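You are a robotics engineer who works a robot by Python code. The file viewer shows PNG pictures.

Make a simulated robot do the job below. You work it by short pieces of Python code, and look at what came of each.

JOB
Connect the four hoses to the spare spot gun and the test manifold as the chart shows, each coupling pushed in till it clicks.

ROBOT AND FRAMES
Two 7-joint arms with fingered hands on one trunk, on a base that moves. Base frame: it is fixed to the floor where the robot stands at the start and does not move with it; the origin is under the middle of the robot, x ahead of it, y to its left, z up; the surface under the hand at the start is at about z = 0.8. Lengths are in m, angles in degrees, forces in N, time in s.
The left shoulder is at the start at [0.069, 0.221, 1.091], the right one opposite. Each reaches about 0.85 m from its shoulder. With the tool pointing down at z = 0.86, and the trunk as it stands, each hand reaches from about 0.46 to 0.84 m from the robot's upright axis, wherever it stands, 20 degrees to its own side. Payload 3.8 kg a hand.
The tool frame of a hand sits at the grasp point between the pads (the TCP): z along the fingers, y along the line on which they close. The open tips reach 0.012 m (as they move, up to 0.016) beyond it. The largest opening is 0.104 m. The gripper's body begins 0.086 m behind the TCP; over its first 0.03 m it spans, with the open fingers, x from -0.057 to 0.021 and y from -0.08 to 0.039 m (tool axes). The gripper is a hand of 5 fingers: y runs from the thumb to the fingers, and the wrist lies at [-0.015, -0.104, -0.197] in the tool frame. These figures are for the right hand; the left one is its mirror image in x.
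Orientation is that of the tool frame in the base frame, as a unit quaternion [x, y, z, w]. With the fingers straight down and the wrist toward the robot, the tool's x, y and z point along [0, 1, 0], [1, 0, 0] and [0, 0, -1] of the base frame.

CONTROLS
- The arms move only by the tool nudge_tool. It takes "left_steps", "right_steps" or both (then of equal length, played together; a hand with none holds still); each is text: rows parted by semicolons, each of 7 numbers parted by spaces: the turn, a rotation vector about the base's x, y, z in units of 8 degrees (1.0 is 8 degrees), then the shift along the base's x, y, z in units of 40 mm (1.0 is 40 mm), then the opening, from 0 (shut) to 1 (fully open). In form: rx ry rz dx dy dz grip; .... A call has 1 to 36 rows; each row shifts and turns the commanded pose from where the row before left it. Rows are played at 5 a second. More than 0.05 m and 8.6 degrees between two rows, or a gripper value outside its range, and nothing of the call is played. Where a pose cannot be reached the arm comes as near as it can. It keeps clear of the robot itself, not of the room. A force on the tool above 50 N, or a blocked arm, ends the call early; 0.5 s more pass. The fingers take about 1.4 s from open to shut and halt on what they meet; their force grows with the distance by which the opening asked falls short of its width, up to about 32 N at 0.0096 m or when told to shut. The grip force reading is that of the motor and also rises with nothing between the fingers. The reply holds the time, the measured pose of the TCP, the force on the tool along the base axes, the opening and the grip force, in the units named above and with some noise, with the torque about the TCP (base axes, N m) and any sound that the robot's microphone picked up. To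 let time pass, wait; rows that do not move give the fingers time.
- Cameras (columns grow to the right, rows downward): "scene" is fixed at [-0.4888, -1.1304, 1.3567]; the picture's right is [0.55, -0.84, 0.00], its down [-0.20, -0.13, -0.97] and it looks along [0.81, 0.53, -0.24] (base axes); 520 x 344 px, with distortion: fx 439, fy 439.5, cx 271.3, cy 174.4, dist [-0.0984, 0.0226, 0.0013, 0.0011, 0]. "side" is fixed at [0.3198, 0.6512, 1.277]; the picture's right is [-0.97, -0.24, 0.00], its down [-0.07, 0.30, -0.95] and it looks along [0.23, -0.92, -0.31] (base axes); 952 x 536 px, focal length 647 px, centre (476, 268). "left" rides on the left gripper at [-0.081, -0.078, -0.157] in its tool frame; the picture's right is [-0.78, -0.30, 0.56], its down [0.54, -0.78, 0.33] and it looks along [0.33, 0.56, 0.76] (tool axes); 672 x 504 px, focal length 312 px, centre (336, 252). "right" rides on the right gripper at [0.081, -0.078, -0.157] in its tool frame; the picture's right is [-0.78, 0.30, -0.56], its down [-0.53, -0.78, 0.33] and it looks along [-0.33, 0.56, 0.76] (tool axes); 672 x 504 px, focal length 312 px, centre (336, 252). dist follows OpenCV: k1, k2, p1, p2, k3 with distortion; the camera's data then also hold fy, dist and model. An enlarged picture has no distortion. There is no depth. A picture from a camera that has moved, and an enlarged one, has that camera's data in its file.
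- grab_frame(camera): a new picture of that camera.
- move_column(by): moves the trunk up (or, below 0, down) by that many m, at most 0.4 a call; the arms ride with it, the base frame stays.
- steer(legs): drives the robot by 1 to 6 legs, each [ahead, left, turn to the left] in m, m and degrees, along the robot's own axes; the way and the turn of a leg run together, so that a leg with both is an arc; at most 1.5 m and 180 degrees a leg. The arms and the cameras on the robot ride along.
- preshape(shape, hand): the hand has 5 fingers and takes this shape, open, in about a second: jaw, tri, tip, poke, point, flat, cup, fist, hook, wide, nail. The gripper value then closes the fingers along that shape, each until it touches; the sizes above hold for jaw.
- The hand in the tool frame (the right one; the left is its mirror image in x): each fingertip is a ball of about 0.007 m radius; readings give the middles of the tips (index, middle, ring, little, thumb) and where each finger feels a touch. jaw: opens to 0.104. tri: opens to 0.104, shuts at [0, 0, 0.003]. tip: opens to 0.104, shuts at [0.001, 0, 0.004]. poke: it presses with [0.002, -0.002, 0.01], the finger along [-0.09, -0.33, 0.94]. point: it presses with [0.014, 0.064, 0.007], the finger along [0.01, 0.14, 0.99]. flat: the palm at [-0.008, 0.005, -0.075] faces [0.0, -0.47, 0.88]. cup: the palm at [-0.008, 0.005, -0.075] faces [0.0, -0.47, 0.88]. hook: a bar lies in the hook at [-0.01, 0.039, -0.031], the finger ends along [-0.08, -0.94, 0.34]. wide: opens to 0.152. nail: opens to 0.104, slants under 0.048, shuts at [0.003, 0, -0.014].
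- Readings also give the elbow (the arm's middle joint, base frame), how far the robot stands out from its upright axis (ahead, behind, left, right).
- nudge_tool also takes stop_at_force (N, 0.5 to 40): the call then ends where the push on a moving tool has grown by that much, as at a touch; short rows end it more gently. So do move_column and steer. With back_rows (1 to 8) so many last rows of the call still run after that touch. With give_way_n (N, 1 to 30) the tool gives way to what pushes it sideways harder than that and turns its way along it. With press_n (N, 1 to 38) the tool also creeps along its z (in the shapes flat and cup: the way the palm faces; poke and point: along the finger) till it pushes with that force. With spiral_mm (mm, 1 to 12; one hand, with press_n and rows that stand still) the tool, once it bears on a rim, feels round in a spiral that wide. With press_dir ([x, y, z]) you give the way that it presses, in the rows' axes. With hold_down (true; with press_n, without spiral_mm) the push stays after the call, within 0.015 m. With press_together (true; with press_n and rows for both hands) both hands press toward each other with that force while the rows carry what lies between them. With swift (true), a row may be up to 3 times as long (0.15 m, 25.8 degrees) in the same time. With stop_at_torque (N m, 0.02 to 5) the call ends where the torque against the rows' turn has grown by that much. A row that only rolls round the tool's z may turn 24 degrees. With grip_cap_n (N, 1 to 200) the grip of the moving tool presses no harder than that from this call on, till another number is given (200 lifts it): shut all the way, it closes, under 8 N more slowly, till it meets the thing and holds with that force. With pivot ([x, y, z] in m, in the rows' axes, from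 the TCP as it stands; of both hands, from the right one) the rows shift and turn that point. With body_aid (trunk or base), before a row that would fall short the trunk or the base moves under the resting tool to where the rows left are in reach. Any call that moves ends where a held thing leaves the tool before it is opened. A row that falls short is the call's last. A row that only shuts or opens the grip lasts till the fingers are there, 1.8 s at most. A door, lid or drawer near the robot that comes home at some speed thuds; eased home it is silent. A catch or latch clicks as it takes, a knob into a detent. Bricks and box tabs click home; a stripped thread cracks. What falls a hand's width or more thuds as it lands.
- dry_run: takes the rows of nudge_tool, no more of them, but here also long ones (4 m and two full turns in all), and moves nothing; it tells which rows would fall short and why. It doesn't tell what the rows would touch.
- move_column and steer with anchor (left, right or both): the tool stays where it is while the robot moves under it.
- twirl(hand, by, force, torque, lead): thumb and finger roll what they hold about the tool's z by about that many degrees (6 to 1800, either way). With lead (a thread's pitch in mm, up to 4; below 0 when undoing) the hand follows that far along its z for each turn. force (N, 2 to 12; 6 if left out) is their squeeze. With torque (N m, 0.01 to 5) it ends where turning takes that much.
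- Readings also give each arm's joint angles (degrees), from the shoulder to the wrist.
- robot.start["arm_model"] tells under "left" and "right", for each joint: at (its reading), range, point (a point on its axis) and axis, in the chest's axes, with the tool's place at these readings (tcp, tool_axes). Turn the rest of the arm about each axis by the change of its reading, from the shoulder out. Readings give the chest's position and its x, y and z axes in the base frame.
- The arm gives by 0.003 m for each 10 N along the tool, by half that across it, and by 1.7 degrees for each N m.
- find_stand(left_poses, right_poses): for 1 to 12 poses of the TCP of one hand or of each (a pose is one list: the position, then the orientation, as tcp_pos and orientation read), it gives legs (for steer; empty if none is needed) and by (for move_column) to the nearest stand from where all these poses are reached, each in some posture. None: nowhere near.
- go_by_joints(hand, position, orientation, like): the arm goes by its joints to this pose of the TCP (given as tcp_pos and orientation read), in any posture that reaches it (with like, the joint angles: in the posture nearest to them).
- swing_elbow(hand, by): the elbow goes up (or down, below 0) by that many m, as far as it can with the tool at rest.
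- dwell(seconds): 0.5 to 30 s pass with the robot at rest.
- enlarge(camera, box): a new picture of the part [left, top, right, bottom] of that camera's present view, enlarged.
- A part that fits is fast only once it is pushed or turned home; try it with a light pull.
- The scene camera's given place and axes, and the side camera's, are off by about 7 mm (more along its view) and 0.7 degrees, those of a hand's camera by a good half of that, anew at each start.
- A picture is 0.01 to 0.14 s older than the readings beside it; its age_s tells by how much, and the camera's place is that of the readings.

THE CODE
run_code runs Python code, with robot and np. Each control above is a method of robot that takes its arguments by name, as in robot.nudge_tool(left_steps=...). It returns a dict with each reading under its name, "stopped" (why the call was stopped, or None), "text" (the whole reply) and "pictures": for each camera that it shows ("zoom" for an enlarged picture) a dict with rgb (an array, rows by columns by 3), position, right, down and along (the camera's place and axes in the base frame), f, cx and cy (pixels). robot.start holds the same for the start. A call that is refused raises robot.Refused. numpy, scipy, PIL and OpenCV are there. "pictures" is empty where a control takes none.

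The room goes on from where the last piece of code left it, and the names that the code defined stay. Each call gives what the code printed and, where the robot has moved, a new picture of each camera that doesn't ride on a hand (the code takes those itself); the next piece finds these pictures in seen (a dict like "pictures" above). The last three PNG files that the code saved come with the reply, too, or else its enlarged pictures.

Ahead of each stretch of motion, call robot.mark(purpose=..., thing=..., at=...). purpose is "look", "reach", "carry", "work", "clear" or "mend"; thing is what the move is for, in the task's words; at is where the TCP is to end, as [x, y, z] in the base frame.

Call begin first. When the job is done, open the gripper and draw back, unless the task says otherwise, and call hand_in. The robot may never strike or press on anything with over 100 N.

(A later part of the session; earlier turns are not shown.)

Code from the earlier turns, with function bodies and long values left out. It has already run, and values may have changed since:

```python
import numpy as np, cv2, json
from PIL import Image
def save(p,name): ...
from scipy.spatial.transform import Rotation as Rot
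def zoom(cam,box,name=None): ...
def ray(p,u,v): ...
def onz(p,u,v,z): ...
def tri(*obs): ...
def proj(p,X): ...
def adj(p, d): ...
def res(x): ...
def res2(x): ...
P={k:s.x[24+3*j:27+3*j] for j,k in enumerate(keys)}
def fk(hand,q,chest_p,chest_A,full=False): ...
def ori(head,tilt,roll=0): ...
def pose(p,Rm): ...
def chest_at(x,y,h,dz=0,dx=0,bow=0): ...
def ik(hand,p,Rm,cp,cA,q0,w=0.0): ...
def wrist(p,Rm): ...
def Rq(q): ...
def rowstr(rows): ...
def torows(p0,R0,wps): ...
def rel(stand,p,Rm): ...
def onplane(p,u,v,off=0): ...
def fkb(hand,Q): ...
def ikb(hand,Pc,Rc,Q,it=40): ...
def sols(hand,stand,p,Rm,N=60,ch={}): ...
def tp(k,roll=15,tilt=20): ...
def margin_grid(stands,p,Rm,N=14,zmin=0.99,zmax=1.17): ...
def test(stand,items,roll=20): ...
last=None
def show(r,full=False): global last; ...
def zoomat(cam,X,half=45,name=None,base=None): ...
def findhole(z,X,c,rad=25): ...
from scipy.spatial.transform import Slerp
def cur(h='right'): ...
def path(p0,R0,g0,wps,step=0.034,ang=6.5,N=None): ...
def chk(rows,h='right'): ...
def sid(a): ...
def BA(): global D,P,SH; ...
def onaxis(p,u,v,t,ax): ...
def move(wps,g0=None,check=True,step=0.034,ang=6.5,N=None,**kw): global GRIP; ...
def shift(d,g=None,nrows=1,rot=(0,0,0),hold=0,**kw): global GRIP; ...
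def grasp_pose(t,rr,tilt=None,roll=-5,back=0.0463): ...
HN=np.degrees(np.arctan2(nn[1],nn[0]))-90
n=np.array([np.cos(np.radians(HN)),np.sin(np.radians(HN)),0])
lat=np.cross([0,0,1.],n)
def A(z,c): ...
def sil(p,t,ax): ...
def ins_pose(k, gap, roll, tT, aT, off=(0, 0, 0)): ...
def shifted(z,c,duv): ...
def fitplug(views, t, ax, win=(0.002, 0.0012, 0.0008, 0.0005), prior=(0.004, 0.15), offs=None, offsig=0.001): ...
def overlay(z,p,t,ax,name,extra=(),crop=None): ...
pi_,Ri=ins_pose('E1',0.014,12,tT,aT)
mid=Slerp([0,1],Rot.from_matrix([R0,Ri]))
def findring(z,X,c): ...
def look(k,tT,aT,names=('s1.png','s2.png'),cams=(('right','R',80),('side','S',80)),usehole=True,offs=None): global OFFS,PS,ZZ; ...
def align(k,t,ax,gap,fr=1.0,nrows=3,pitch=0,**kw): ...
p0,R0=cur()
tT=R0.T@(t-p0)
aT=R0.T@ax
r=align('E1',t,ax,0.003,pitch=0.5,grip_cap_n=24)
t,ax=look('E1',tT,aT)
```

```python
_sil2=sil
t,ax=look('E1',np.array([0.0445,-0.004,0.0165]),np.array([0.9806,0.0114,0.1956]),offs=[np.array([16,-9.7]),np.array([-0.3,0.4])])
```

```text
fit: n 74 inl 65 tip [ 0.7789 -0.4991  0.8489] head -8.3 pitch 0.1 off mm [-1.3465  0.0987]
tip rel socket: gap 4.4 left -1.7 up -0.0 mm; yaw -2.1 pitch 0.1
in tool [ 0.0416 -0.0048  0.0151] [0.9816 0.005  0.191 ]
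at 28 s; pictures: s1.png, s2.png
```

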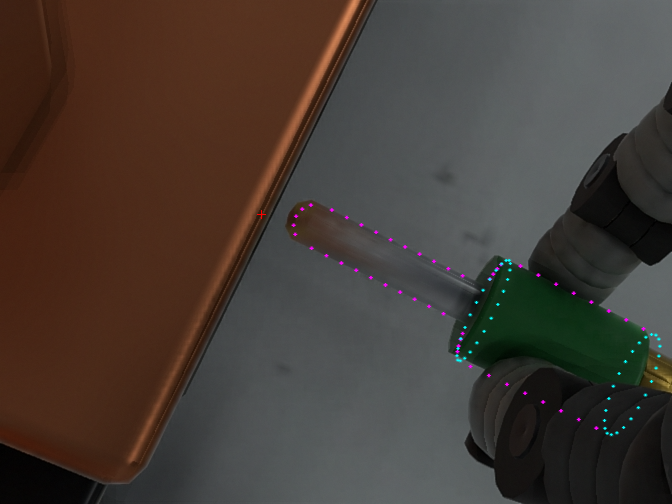

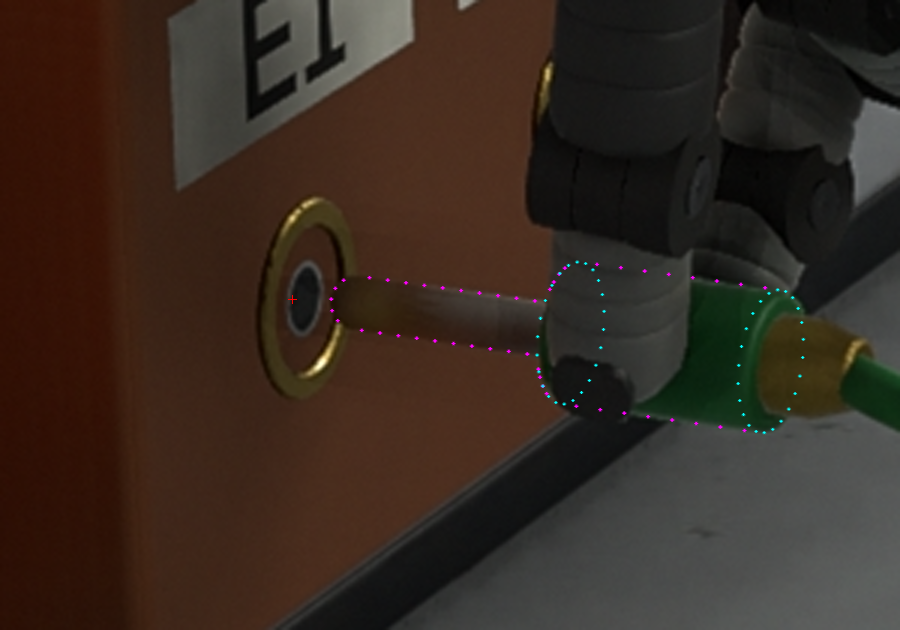

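```python
def feed(k,t,ax,depth,gap=0.002,pitch=0,stepm=0.002,force=5,fr=1.0,**kw):
    p0,R0=cur();tg=n*np.cos(np.radians(pitch))+np.array([0,0,np.sin(np.radians(pitch))])
    c=np.cross(ax,tg);rv=c/max(np.linalg.norm(c),1e-9)*np.arcsin(np.linalg.norm(c))*fr;Rr=Rot.from_rotvec(rv).as_matrix()
    d=(P[k]-n*gap)-(p0+Rr@(t-p0));m=max(2,int(np.ceil(np.linalg.norm(d)/0.004)));print('shift',d*1000,'rot',np.degrees(rv))
    rows=[list(np.degrees(rv)/8/m)+list(d/0.04/m)+[0]]*m
    m2=int(np.ceil((gap+depth)/stepm));rows+=[[0,0,0]+list(n*(gap+depth)/m2/0.04)+[0]]*m2+[[0]*7]*2
    r=robot.nudge_tool(right_steps=rowstr(rows),stop_at_force=force,**kw);show(r);return r
t=t+ax*0.001
p0,R0=cur();tT=R0.T@(t-p0);aT=R0.T@ax;pstart=p0
robot.mark(purpose='work',thing='push green hose coupling into E1',at=list(map(float,p0+n*0.033)))
r=feed('E1',t,ax,0.031,force=5,pitch=0.3)
print('advanced',(cur()[0]-pstart)@n,r['right_fingertips'])
def peek(k):
    p0,R0=cur();X=P[k]-n*0.02
    a=zoomat('right',X,80,'s1.png');b=zoomat('side',X,80);u=proj(A(b,'S'),X).astype(int)
    Image.fromarray(cv2.resize(b['rgb'][max(0,u[1]-120):u[1]+100,max(0,u[0]-160):u[0]+160],None,fx=3,fy=3,interpolation=cv2.INTER_CUBIC)).save('s2.png');return a,b
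a,b=peek('E1')
```

```text
shift [ 1.5819 -0.0243 -0.1131] rot [-0.0312 -0.1863  2.0944]
t 31.0 stop stopped in row 12 (right hand): the force on the tool changed by as much as was asked; the commanded pose now lies on the row's line, as far along as the tool got | pos [0.7495, -0.5002, 0.8538] F [-1.0, 0.1, 0.6] M [0.02, -0.01, 0.01] open 0.0056 gf 20.6
   q [89.3, 73.6, -77.3, 67.8, 59.6, -89.0, 115.0] elbow [0.3785, -0.4823, 1.0699]
   > right_touch: [[0.0013, 0.0058, 0.0051], -, -, -, [-0.0006, -0.0099, 0.004]]
   > right joints allow a turn about the tool's z of: [40.0, -80.0]
   > stopped in row 12 (right hand): the force on the tool changed by as much as was asked; the commanded pose now lies on the row's line, as far along as the tool got
advanced 0.01473293341255896 [[0.0011, 0.0094, 0.0042], [-0.0087, -0.0027, -0.0588], [-0.0251, -0.0041, -0.0651], [-0.0373, -0.0056, -0.0698], [0.0, -0.0146, 0.003]]
at 31 s; pictures: scene, side, s1.png, s2.png
```

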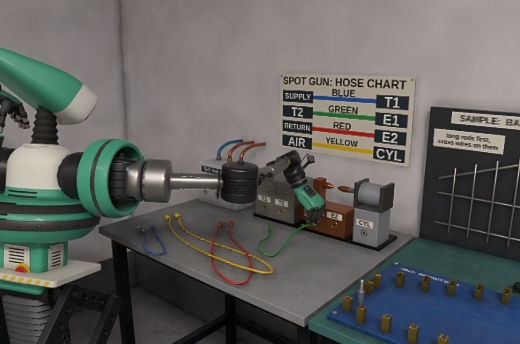

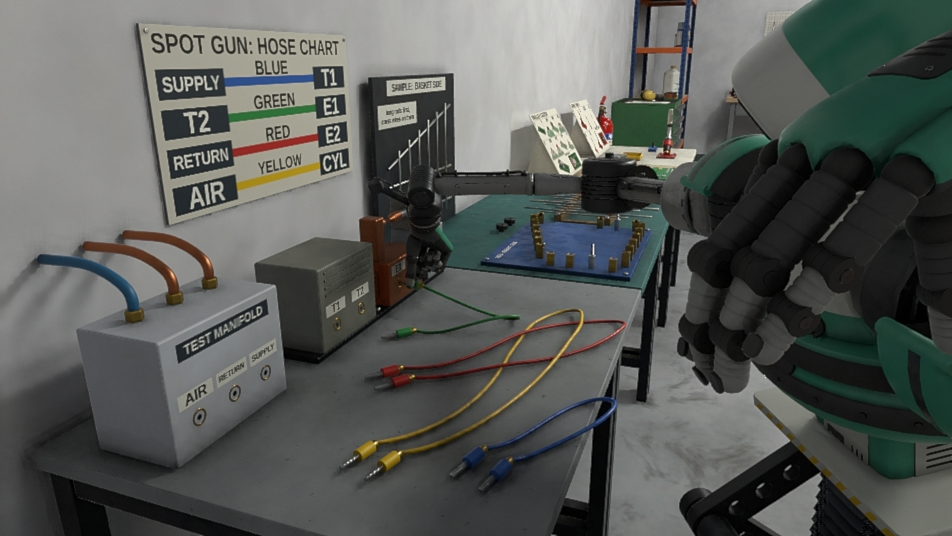

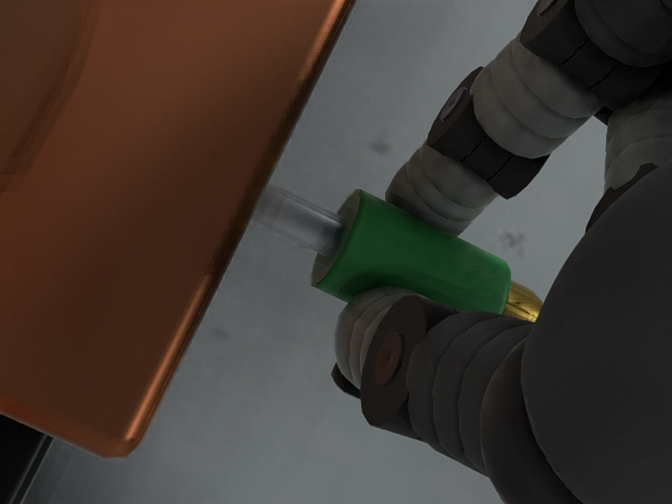

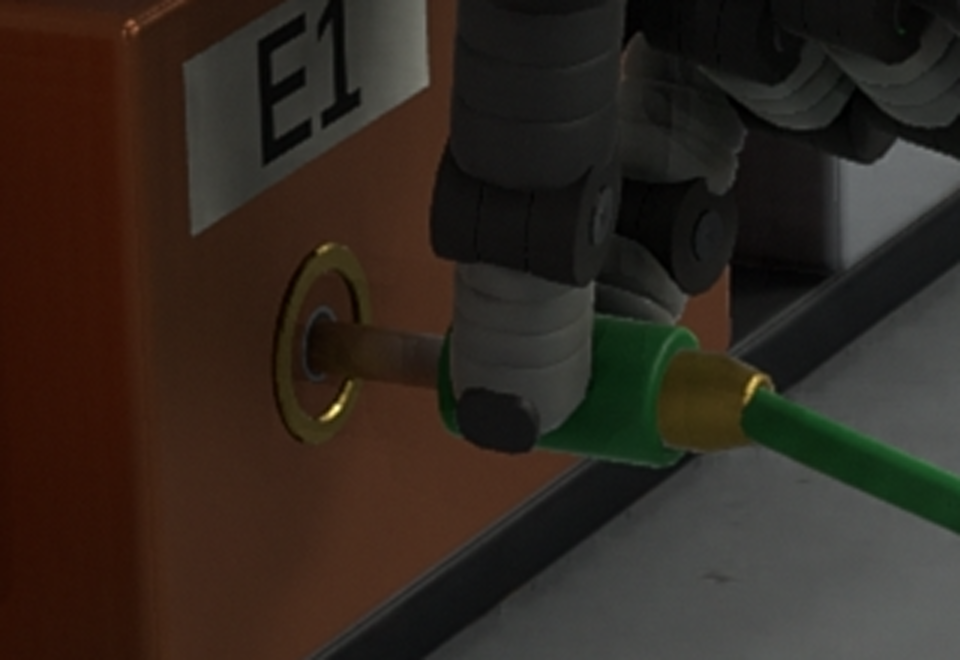

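```python
r=shift(n*0.019,nrows=10,hold=2,stop_at_force=16)
print('advanced',(cur()[0]-pstart)@n,r['right_fingertips'])
a,b=peek('E1')
```

```text
t 33.6 stop stopped in row 10 (right hand): the force on the tool changed by as much as was asked; the commanded pose now lies on the row's line, as far along as the tool got | pos [0.7587, -0.501, 0.8542] F [-6.4, -0.1, 3.0] M [-0.02, 0.04, -0.07] open 0.0044 gf 23.7
   q [89.6, 71.1, -76.8, 63.8, 58.8, -88.9, 113.2] elbow [0.3868, -0.4749, 1.0684]
   > right_touch: [[0.0011, 0.0055, 0.0044], -, -, -, [-0.0021, -0.0099, 0.0045]]
   > right joints allow a turn about the tool's z of: [30.0, -80.0]
   > stopped in row 10 (right hand): the force on the tool changed by as much as was asked; the commanded pose now lies on the row's line, as far along as the tool got
advanced 0.02396556780991832 [[0.0011, 0.0094, 0.0042], [-0.0096, -0.0014, -0.059], [-0.0251, -0.0041, -0.0651], [-0.0371, -0.0061, -0.0708], [-0.0018, -0.0131, 0.0039]]
at 34 s; pictures: scene, side, s1.png, s2.png
```

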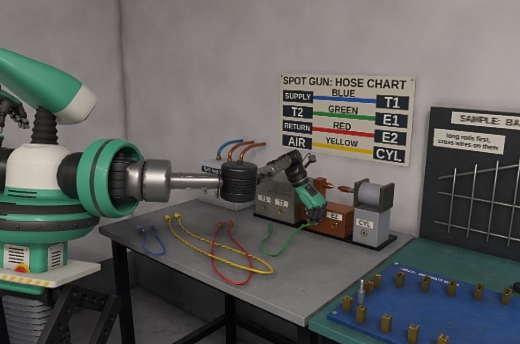

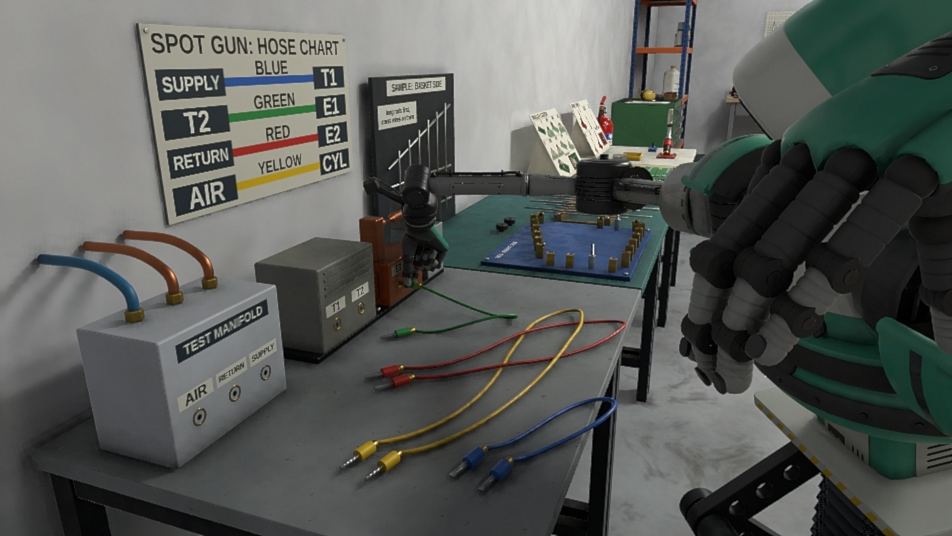

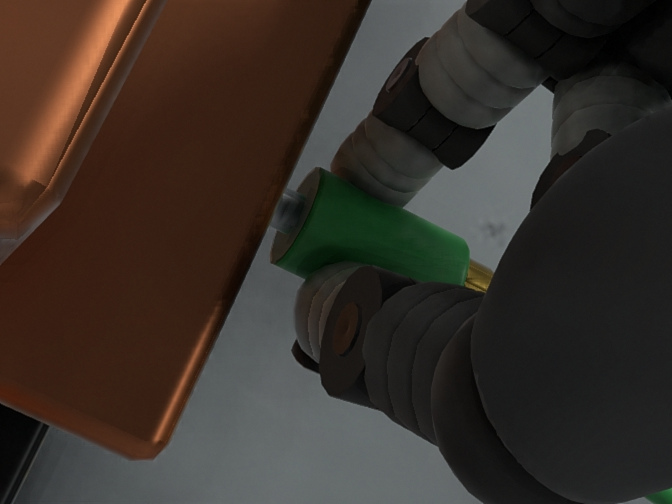

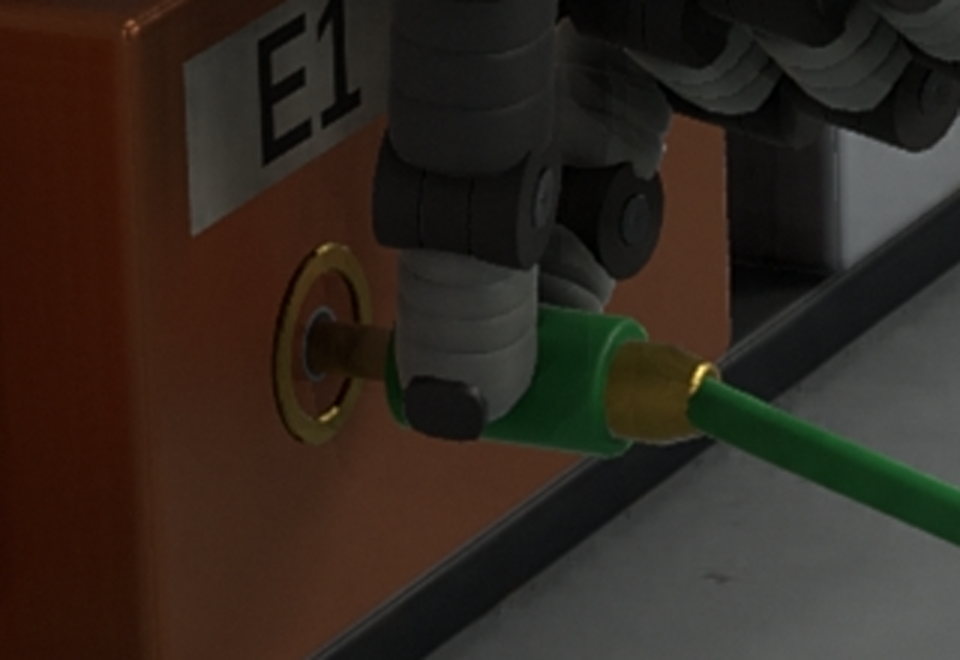

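```python
rows=[[0,0,-1.0/8,0,0,0.0002/0.04,0]]*2+[[0]*7]*6
r=robot.nudge_tool(right_steps=rowstr(rows),press_n=22,press_dir=list(map(float,n)),grip_cap_n=200);show(r)
print('advanced',(cur()[0]-pstart)@n,r['right_fingertips'])
a,b=peek('E1')
```

```text
t 35.5 stop None | pos [0.7634, -0.5016, 0.8563] F [-15.8, 3.5, 3.5] M [0.01, 0.1, -0.19] open 0.0035 gf 32.1
   q [90.1, 68.7, -76.5, 60.0, 58.2, -89.6, 113.6] elbow [0.3946, -0.4668, 1.0667]
   > right_mean force: [-16.23, 3.12, 2.03]
   > right_touch: [[0.0004, 0.0067, 0.0067], -, -, -, [-0.0056, -0.0096, 0.0025]]
   > right joints allow a turn about the tool's z of: [30.0, -90.0]
advanced 0.028702856068612174 [[0.001, 0.0093, 0.0032], [-0.0094, -0.0021, -0.0577], [-0.0251, -0.0041, -0.0651], [-0.0371, -0.0061, -0.0708], [-0.0058, -0.0135, 0.0018]]
at 36 s; pictures: scene, side, s1.png, s2.png
```

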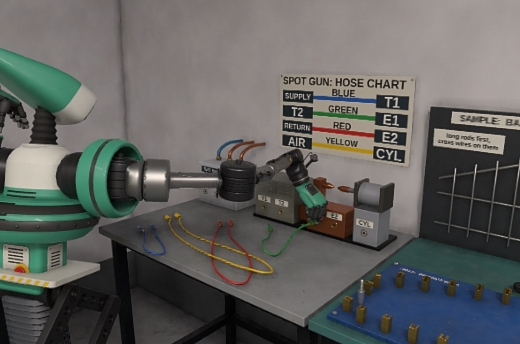

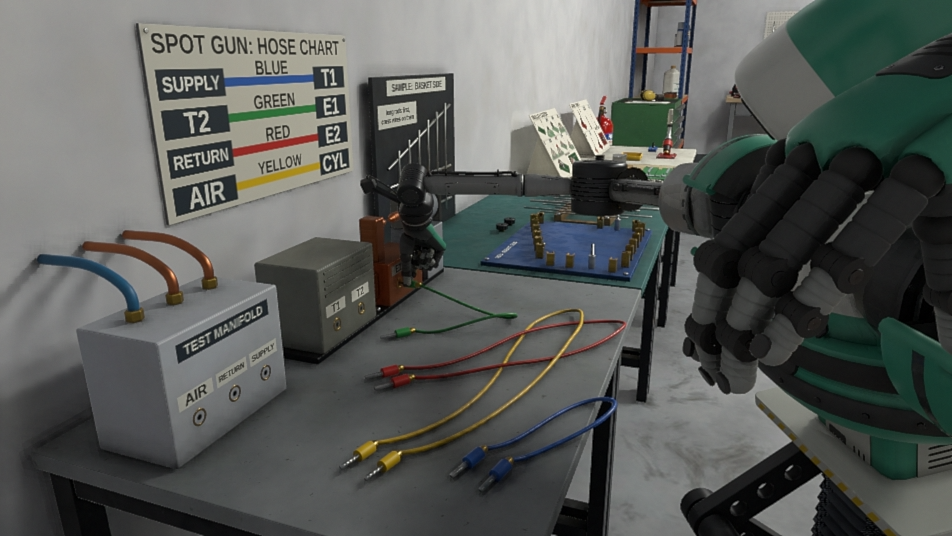

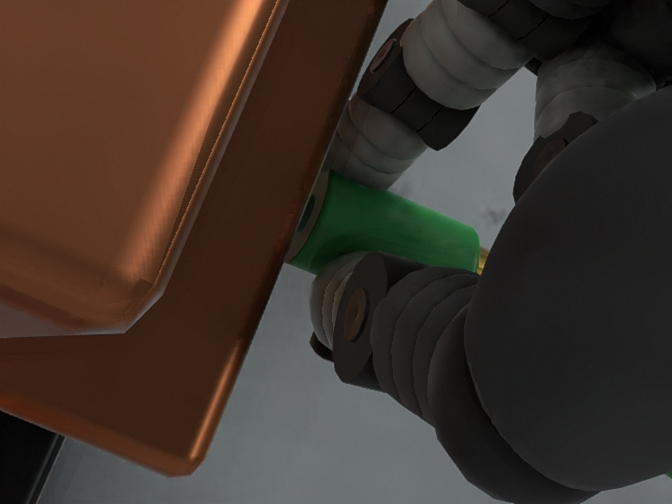

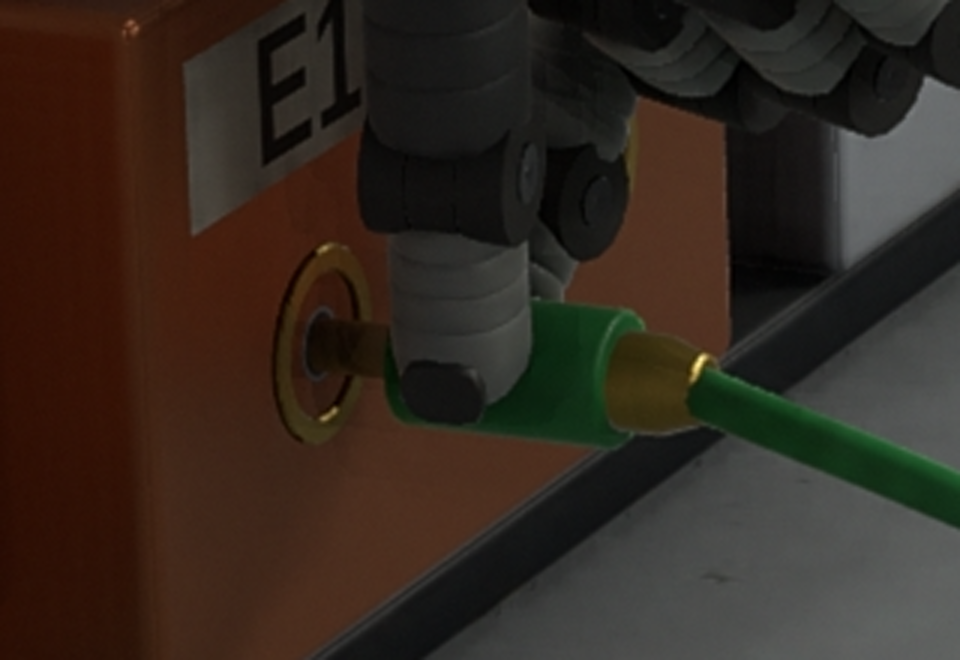

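```python
def wr(r):
    F=np.array(r.get('right_mean force',r['right_contact_force']));M=np.array(r['right_moment']);print('   F n/lat/z',np.round([F@n,F@lat,F[2]],1),'M n/lat/z',np.round([M@n,M@lat,M[2]],2),'adv %.4f'%((np.array(r['right_tcp_pos'])-pstart)@n),r['right_fingertips'][0],r['right_fingertips'][4])
rows=[[0,0,-1.5/8,0,0,0,0]]*4+[[0]*7]*3
r=robot.nudge_tool(right_steps=rowstr(rows),press_n=20,press_dir=list(map(float,n)),grip_cap_n=26);show(r);wr(r)
a,b=peek('E1')
```

```text
t 37.1 stop None | pos [0.7656, -0.5016, 0.8578] F [-18.2, 2.8, 2.5] M [0.03, 0.11, -0.13] open 0.0034 gf 26.2
   q [90.5, 66.0, -76.1, 56.2, 57.3, -91.9, 117.7] elbow [0.4032, -0.4531, 1.0659]
   > right_mean force: [-16.71, 2.64, 3.08]
   > right_touch: [[-0.0001, 0.004, 0.0049], -, -, -, [-0.0087, -0.0079, 0.0039]]
   > right joints allow a turn about the tool's z of: [20.0, -90.0]
   F n/lat/z [-16.9   0.8   3.1] M n/lat/z [ 0.02  0.11 -0.13] adv 0.0309 [0.001, 0.0093, 0.0032] [-0.0087, -0.0114, 0.0014]
at 37 s; pictures: scene, side, s1.png, s2.png
```

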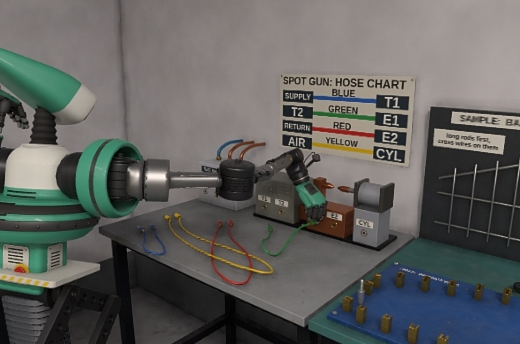

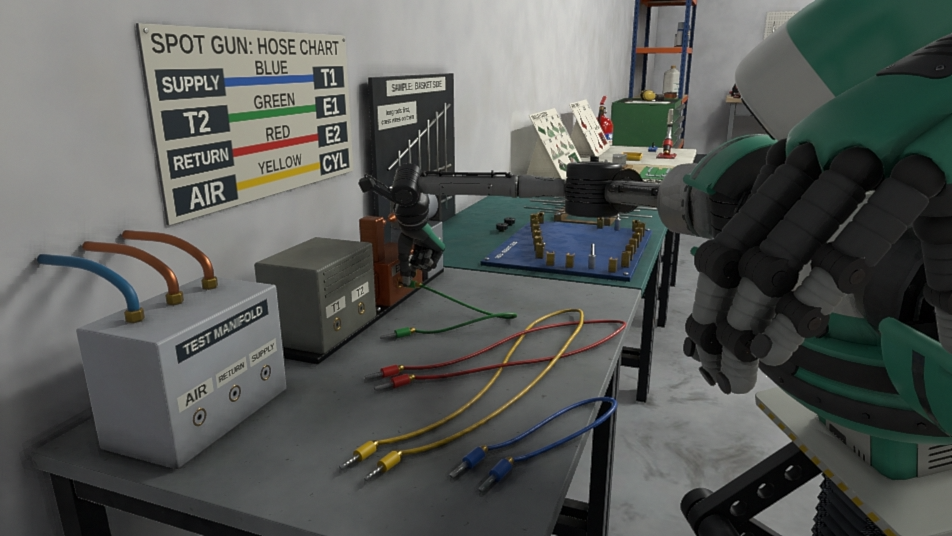

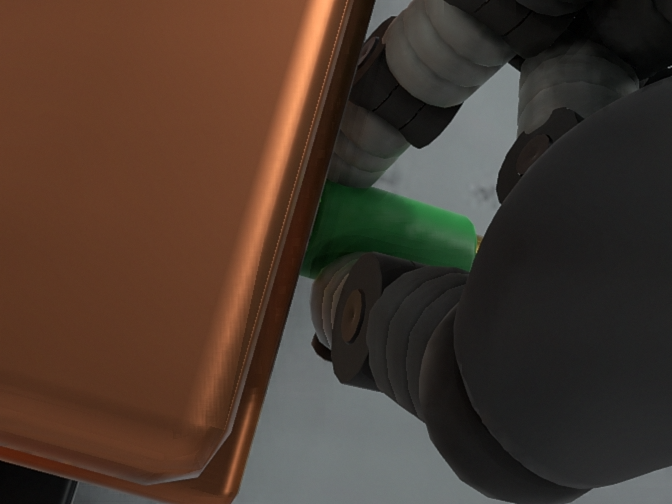

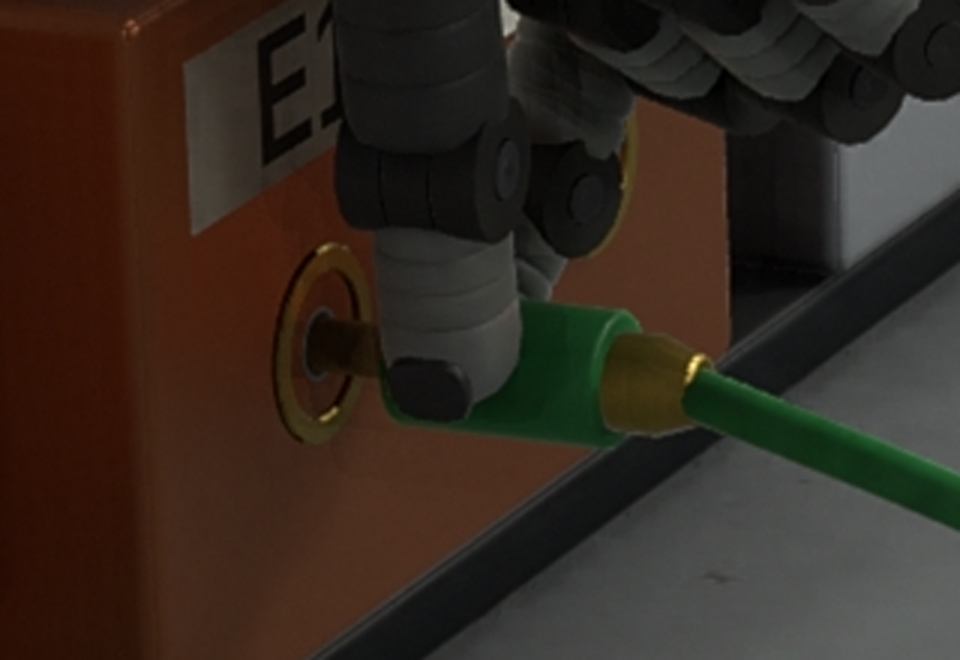

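```python
p0,R0=cur()
Rf=Rot.from_euler('z',8,degrees=True).as_matrix()@R0
PC=np.array([0.0004,-0.0025,0.004])
pc1=np.array([0.7495,-0.5002,0.8538])+Rf@PC;d=pc1-P['E1'];print('pinch at first stop n/lat/z',d@n,d@lat,d[2])
AX=P['E1']+lat*(d@lat)+[0,0,d[2]]
Rp=ori(HN,32,8);pp=AX-n*0.046-Rp@PC
rows=[[0,0,0]+list(-n*0.003/0.04)+[0.19],[0]*6+[0.19]]
robot.mark(purpose='work',thing='push green hose coupling home in E1',at=list(map(float,pp+n*0.012)))
r=robot.nudge_tool(right_steps=rowstr(rows));GRIP=0.19;show(r)
r=move([(pp,Rp,0.17)],step=0.008,ang=5)
print(r['right_fingertips'])
a,b=peek('E1')
```

```text
pinch at first stop n/lat/z -0.03237533740715315 -0.0027377993503851484 0.0015835618751601777
t 38.7 stop None | pos [0.7688, -0.5029, 0.8545] F [-0.3, 0.9, -0.8] M [-0.03, -0.04, 0.0] open 0.0223 gf 0.0
   q [90.2, 66.5, -75.8, 57.0, 57.4, -91.4, 117.9] elbow [0.4025, -0.4584, 1.0652]
   > right joints allow a turn about the tool's z of: [20.0, -90.0]
6 rows: every row is in reach
t 40.4 stop None | pos [0.7351, -0.497, 0.8534] F [-0.1, 0.5, -0.3] M [0.04, -0.01, 0.0] open 0.02 gf 0.0
   q [81.4, 86.6, -78.1, 93.1, 46.6, -78.9, 143.3] elbow [0.3218, -0.5206, 1.0757]
   > right joints allow a turn about the tool's z of: [60.0, -100.0]
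[[-0.0005, 0.016, 0.0039], [-0.0081, -0.0037, -0.0468], [-0.0246, -0.007, -0.0546], [-0.0366, -0.0081, -0.0617], [-0.0008, -0.0168, 0.0026]]
at 40 s; pictures: scene, side, s1.png, s2.png
```

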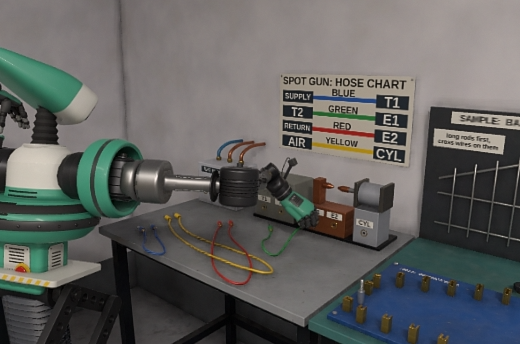

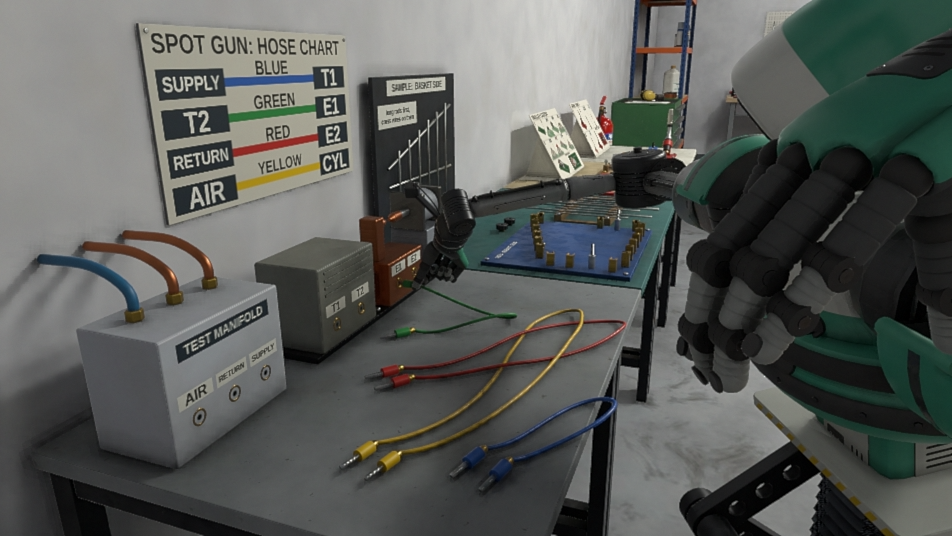

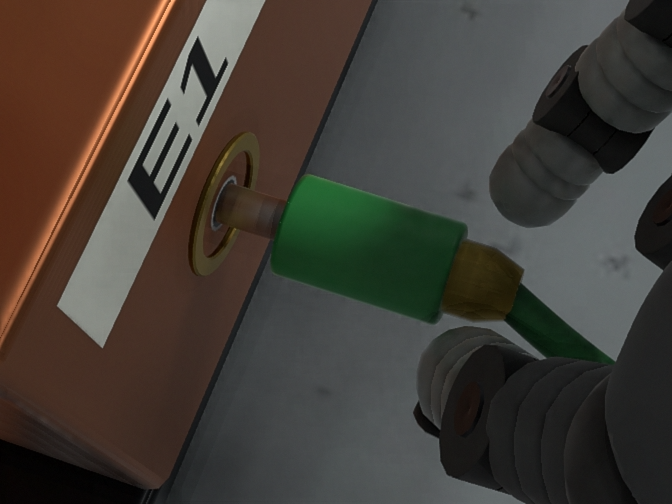

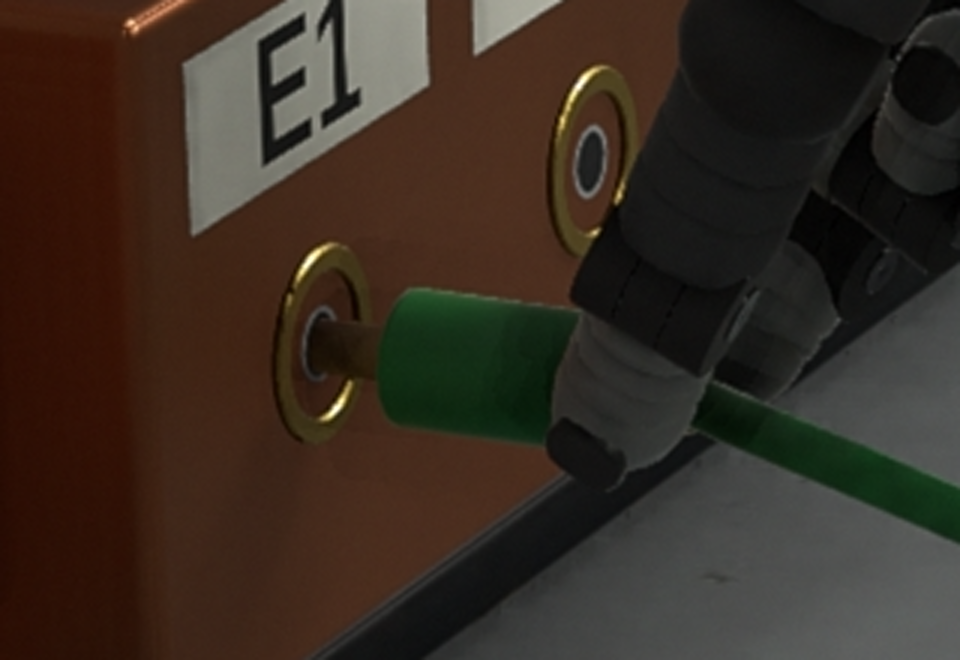

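```python
r=shift([0,0,0],g=0,grip_cap_n=12);pstart=cur()[0];wr(r)
r=shift(n*0.022,nrows=11,hold=2,stop_at_force=18);wr(r)
a,b=peek('E1')
```

```text
t 41.9 stop None | pos [0.7347, -0.497, 0.8537] F [-2.5, 1.3, 0.3] M [0.06, 0.03, -0.02] open 0.0049 gf 7.6
   q [81.4, 86.6, -78.1, 93.1, 46.7, -79.0, 143.3] elbow [0.3218, -0.5206, 1.0757]
   > right_mean force: [-0.67, 0.41, 0.32]
   > right_touch: [[0.0016, 0.0046, 0.0057], -, -, -, [0.0006, -0.0058, 0.0054]]
   > right joints allow a turn about the tool's z of: [60.0, -100.0]
   F n/lat/z [-0.7  0.3  0.3] M n/lat/z [ 0.06  0.04 -0.02] adv 0.0000 [0.0016, 0.0087, 0.0036] [-0.0014, -0.012, 0.0035]
t 44.1 stop stopped in row 8 (right hand): the force on the tool changed by as much as was asked; the commanded pose now lies on the row's line, as far along as the tool got | pos [0.7386, -0.4984, 0.8556] F [-7.4, 1.0, 3.6] M [0.0, 0.04, -0.01] open 0.0 gf 4.6
   q [81.4, 85.2, -77.4, 91.0, 46.8, -79.4, 142.2] elbow [0.3284, -0.5177, 1.0728]
   > right_touch: [[0.0021, 0.0053, 0.0069], -, -, -, [-0.0045, -0.0076, 0.0065]]
   > right joints allow a turn about the tool's z of: [70.0, -100.0]
   > stopped in row 8 (right hand): the force on the tool changed by as much as was asked; the commanded pose now lies on the row's line, as far along as the tool got
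   F n/lat/z [-7.5  0.2  3.6] M n/lat/z [-0.    0.04 -0.01] adv 0.0040 [0.0005, 0.0095, 0.0048] [-0.0052, -0.013, 0.0033]
at 44 s; pictures: scene, side, s1.png, s2.png
```

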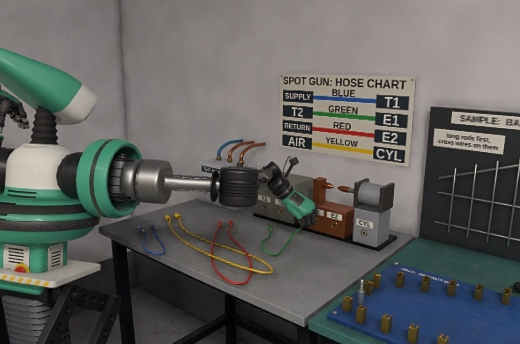

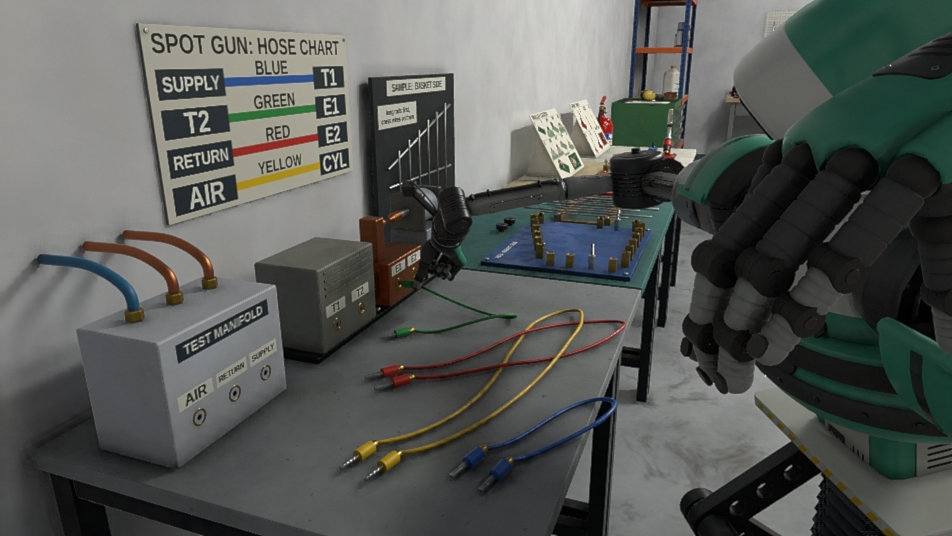

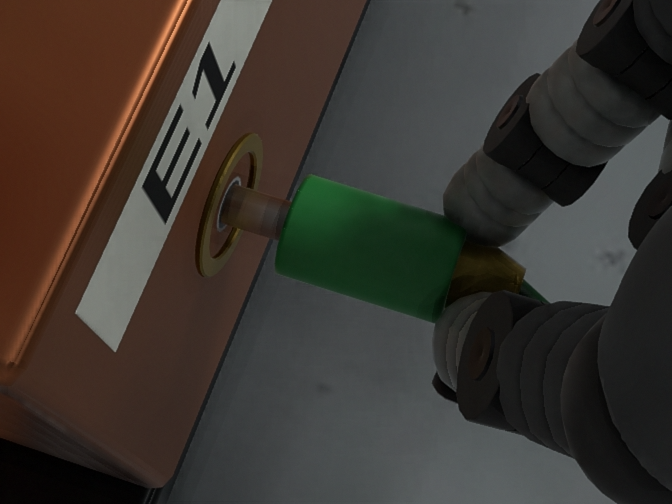

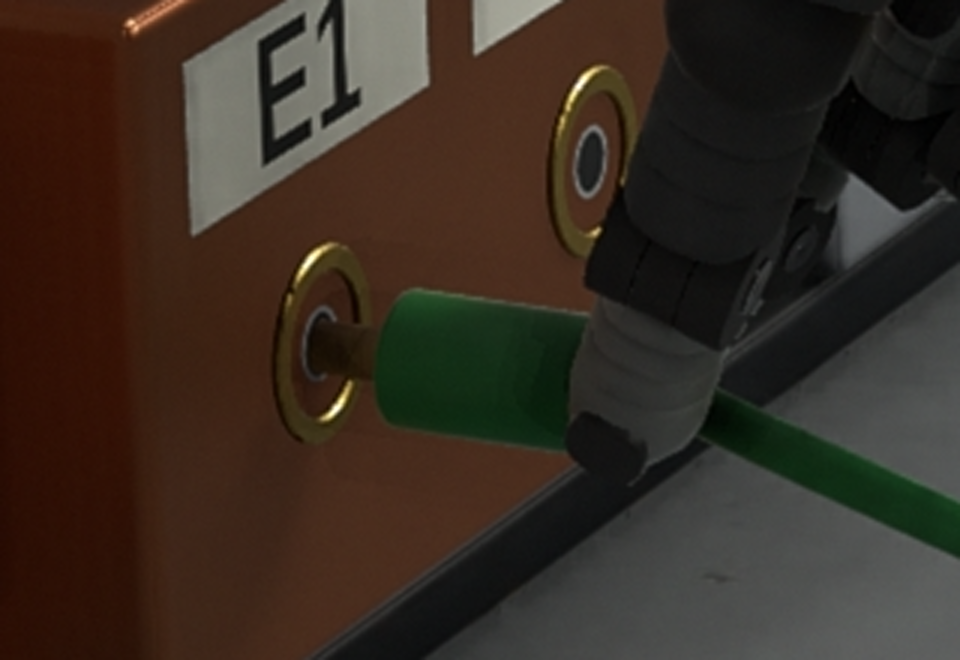

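```python
print([k for k in last.keys() if not k.startswith(('left','right'))])
def seat(k,depth0,names=('s1.png','s2.png'),cams=(('right','R',80),('side','S',80))):
    t=P[k]+n*depth0;ax=n.copy()
    ZZ=[(zoomat(cm,P[k]-n*0.02,hf),c) for cm,c,hf in cams];offs=[]
    for z,c in ZZ:
        h,pr,a=findring(z,P[k],c) if c=='R' else (0,0,0)
        offs.append(np.zeros(2)+h-pr);print(c,h-pr)
    return ZZ
a,b=peek('E1')
pa=A(a,'R');print('ring',findring(a,P['E1'],'R'),proj(pa,P['E1']))
for s_ in (0,0.009,0.034): print(s_,proj(pa,P['E1']-n*s_),proj(A(b,'S'),P['E1']-n*s_))
```

```text
['stopped', 'text', 'time_s', 'trunk travel left (down, up)', 'robot x, y, heading', 'stands out', 'chest position', 'chest axes', 'stopped in row 8 (right hand)', 'pictures']
  ring len px 148.2 (model 148.0) wid 42.1 (38.7)
ring (array([229.7847, 204.7784]), array([217.3904, 216.1542]), 2979) [213.7405 214.1455]
0 [213.7405 214.1455] [423.8324 260.2205]
0.009 [269.1713 231.6193] [447.7563 263.2001]
0.034 [425.9942 281.0557] [514.7987 271.5498]
at 44 s; pictures: s1.png, s2.png
```

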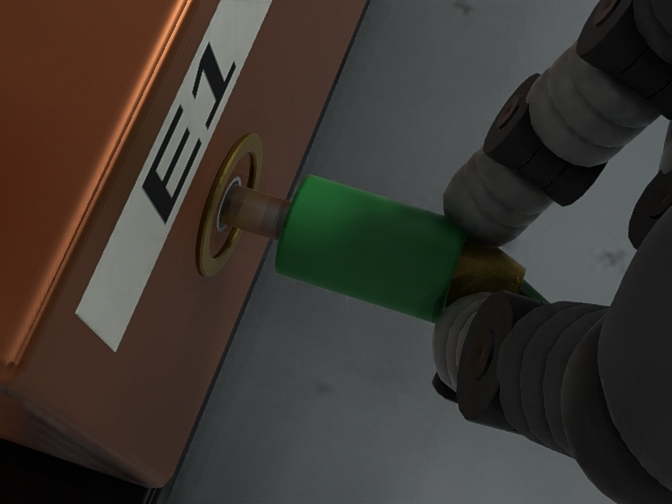

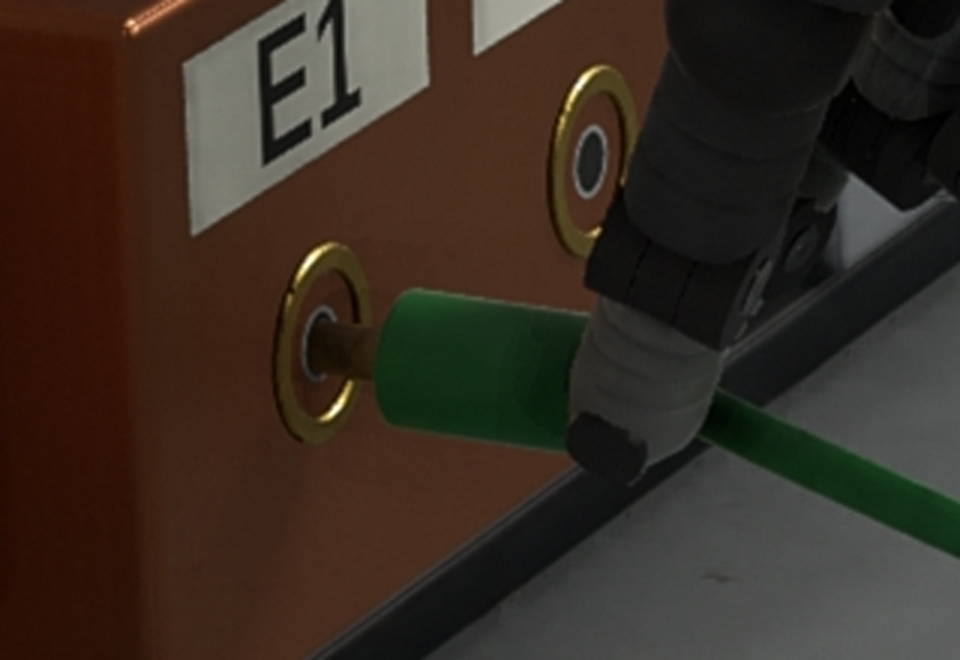

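```python
rows=[[0,0,0]+list((-n*0.004)/0.04)+[0.13],[0,0,0,0,0,-0.0035/0.04,0.13],[0]*7,[0]*7]
r=robot.nudge_tool(right_steps=rowstr(rows),grip_cap_n=12);GRIP=0;show(r);wr(r)
r=robot.nudge_tool(right_steps=rowstr([[0]*7]*6),press_n=14,press_dir=list(map(float,n)),hold_down=True);show(r);wr(r)
a,b=peek('E1')
```

```text
t 46.2 stop None | pos [0.7384, -0.4984, 0.8496] F [-1.8, 0.4, -0.3] M [0.03, -0.03, -0.07] open 0.0073 gf 5.9
   q [80.6, 86.0, -77.8, 92.2, 46.1, -78.2, 143.6] elbow [0.3268, -0.5209, 1.0763]
   > right_mean force: [-0.81, 0.2, 0.17]
   > right_touch: [[0.0052, 0.0041, 0.0055], -, -, -, [0.0008, -0.0075, 0.0037]]
   > right joints allow a turn about the tool's z of: [60.0, -100.0]
   F n/lat/z [-0.8  0.1  0.2] M n/lat/z [ 0.03 -0.03 -0.07] adv 0.0038 [0.0022, 0.0095, 0.0041] [0.0007, -0.0134, 0.0023]
t 47.5 stop None | pos [0.7403, -0.4995, 0.8498] F [-13.3, 1.7, -0.8] M [-0.02, 0.06, -0.09] open 0.0065 gf 12.4
   q [80.6, 85.2, -77.6, 91.0, 46.2, -78.4, 142.9] elbow [0.3318, -0.5185, 1.077]
   > right_mean force: [-8.64, 1.32, -0.14]
   > right_still pressing with: 14
   > right_touch: [[0.0036, 0.0043, 0.0051], -, -, -, [0.0004, -0.0075, 0.0029]]
   > right joints allow a turn about the tool's z of: [70.0, -100.0]
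   F n/lat/z [-8.7  0.4 -0.1] M n/lat/z [-0.03  0.06 -0.09] adv 0.0058 [0.001, 0.0081, 0.0041] [-0.0004, -0.0125, 0.0028]
at 48 s; pictures: scene, side, s1.png, s2.png
```

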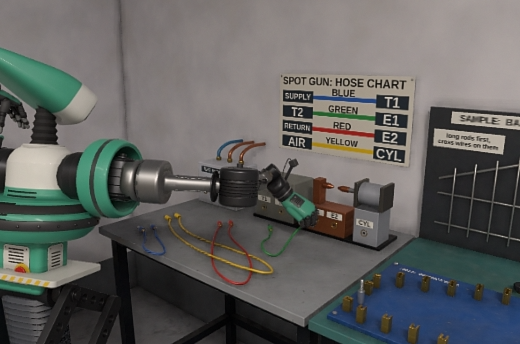

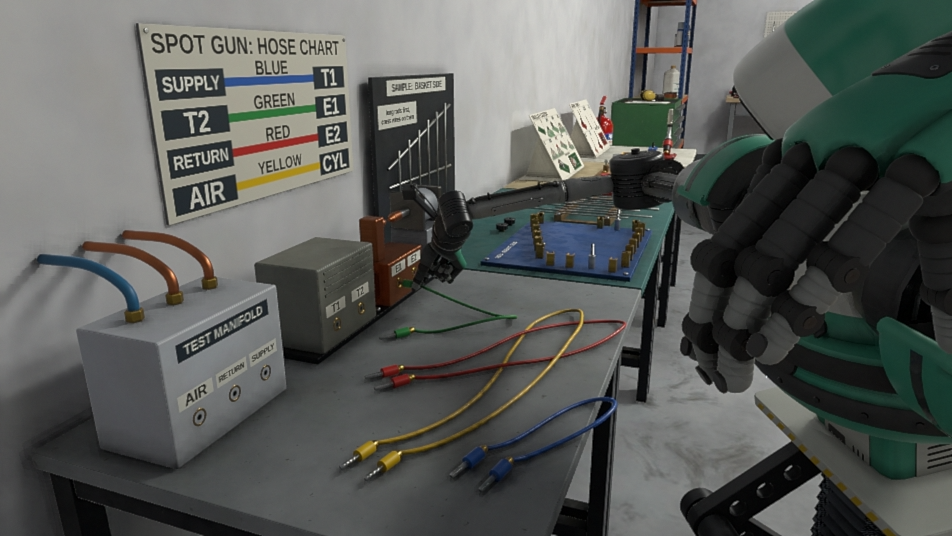

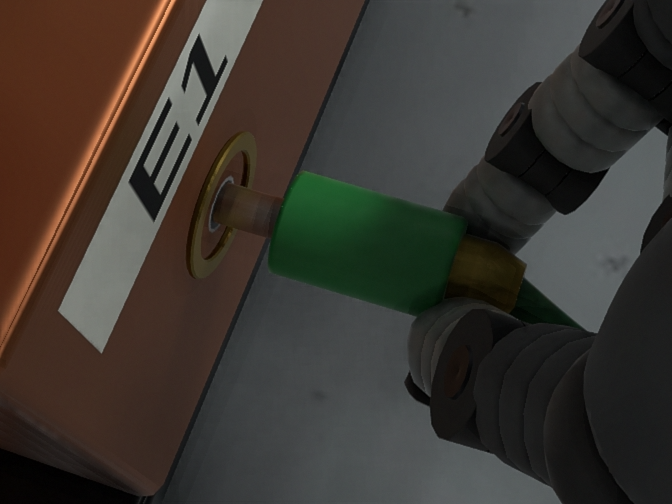

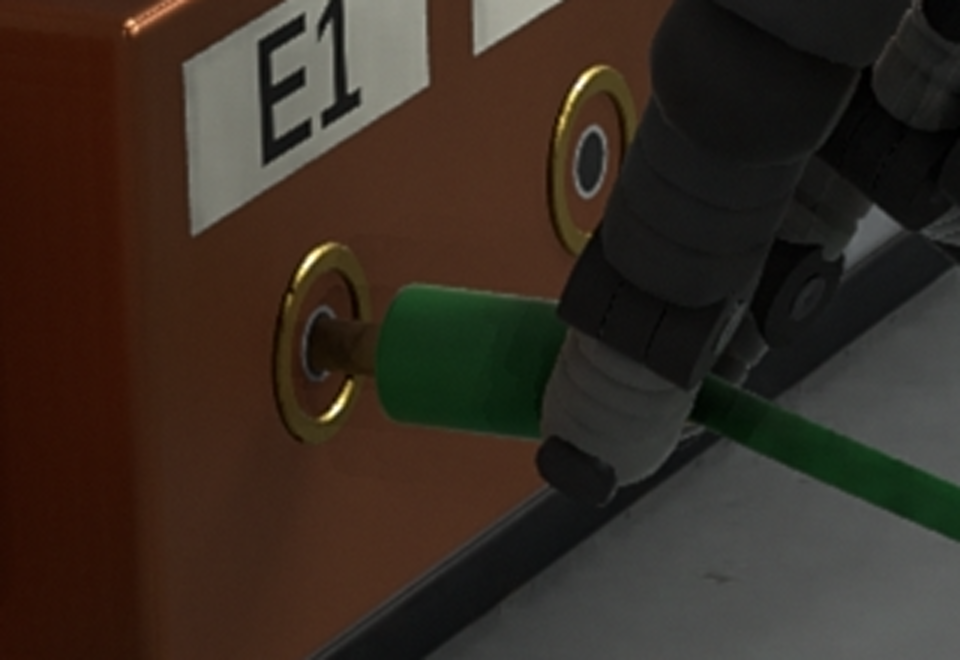

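```python
r=robot.nudge_tool(right_steps=rowstr([[0]*7]*8),press_n=26,press_dir=list(map(float,n)),hold_down=True,grip_cap_n=16);show(r);wr(r)
a,b=peek('E1')
```

```text
t 49.4 stop None | pos [0.7505, -0.4997, 0.8507] F [-13.9, 2.4, 0.6] M [0.01, 0.0, -0.05] open 0.0053 gf 15.7
   q [80.8, 83.2, -77.1, 87.9, 46.0, -78.2, 141.5] elbow [0.3373, -0.513, 1.0711]
   > right_mean force: [-15.85, 2.27, 0.03]
   > right_still pressing with: 26
   > right_touch: [[0.0023, 0.0047, 0.0042], -, -, -, [-0.0039, -0.0083, 0.0021]]
   > right joints allow a turn about the tool's z of: [70.0, -100.0]
   F n/lat/z [-16.    0.5   0. ] M n/lat/z [ 0.01  0.   -0.05] adv 0.0160 [0.0029, 0.0081, 0.0042] [-0.0061, -0.0133, 0.0019]
at 49 s; pictures: scene, side, s1.png, s2.png
```

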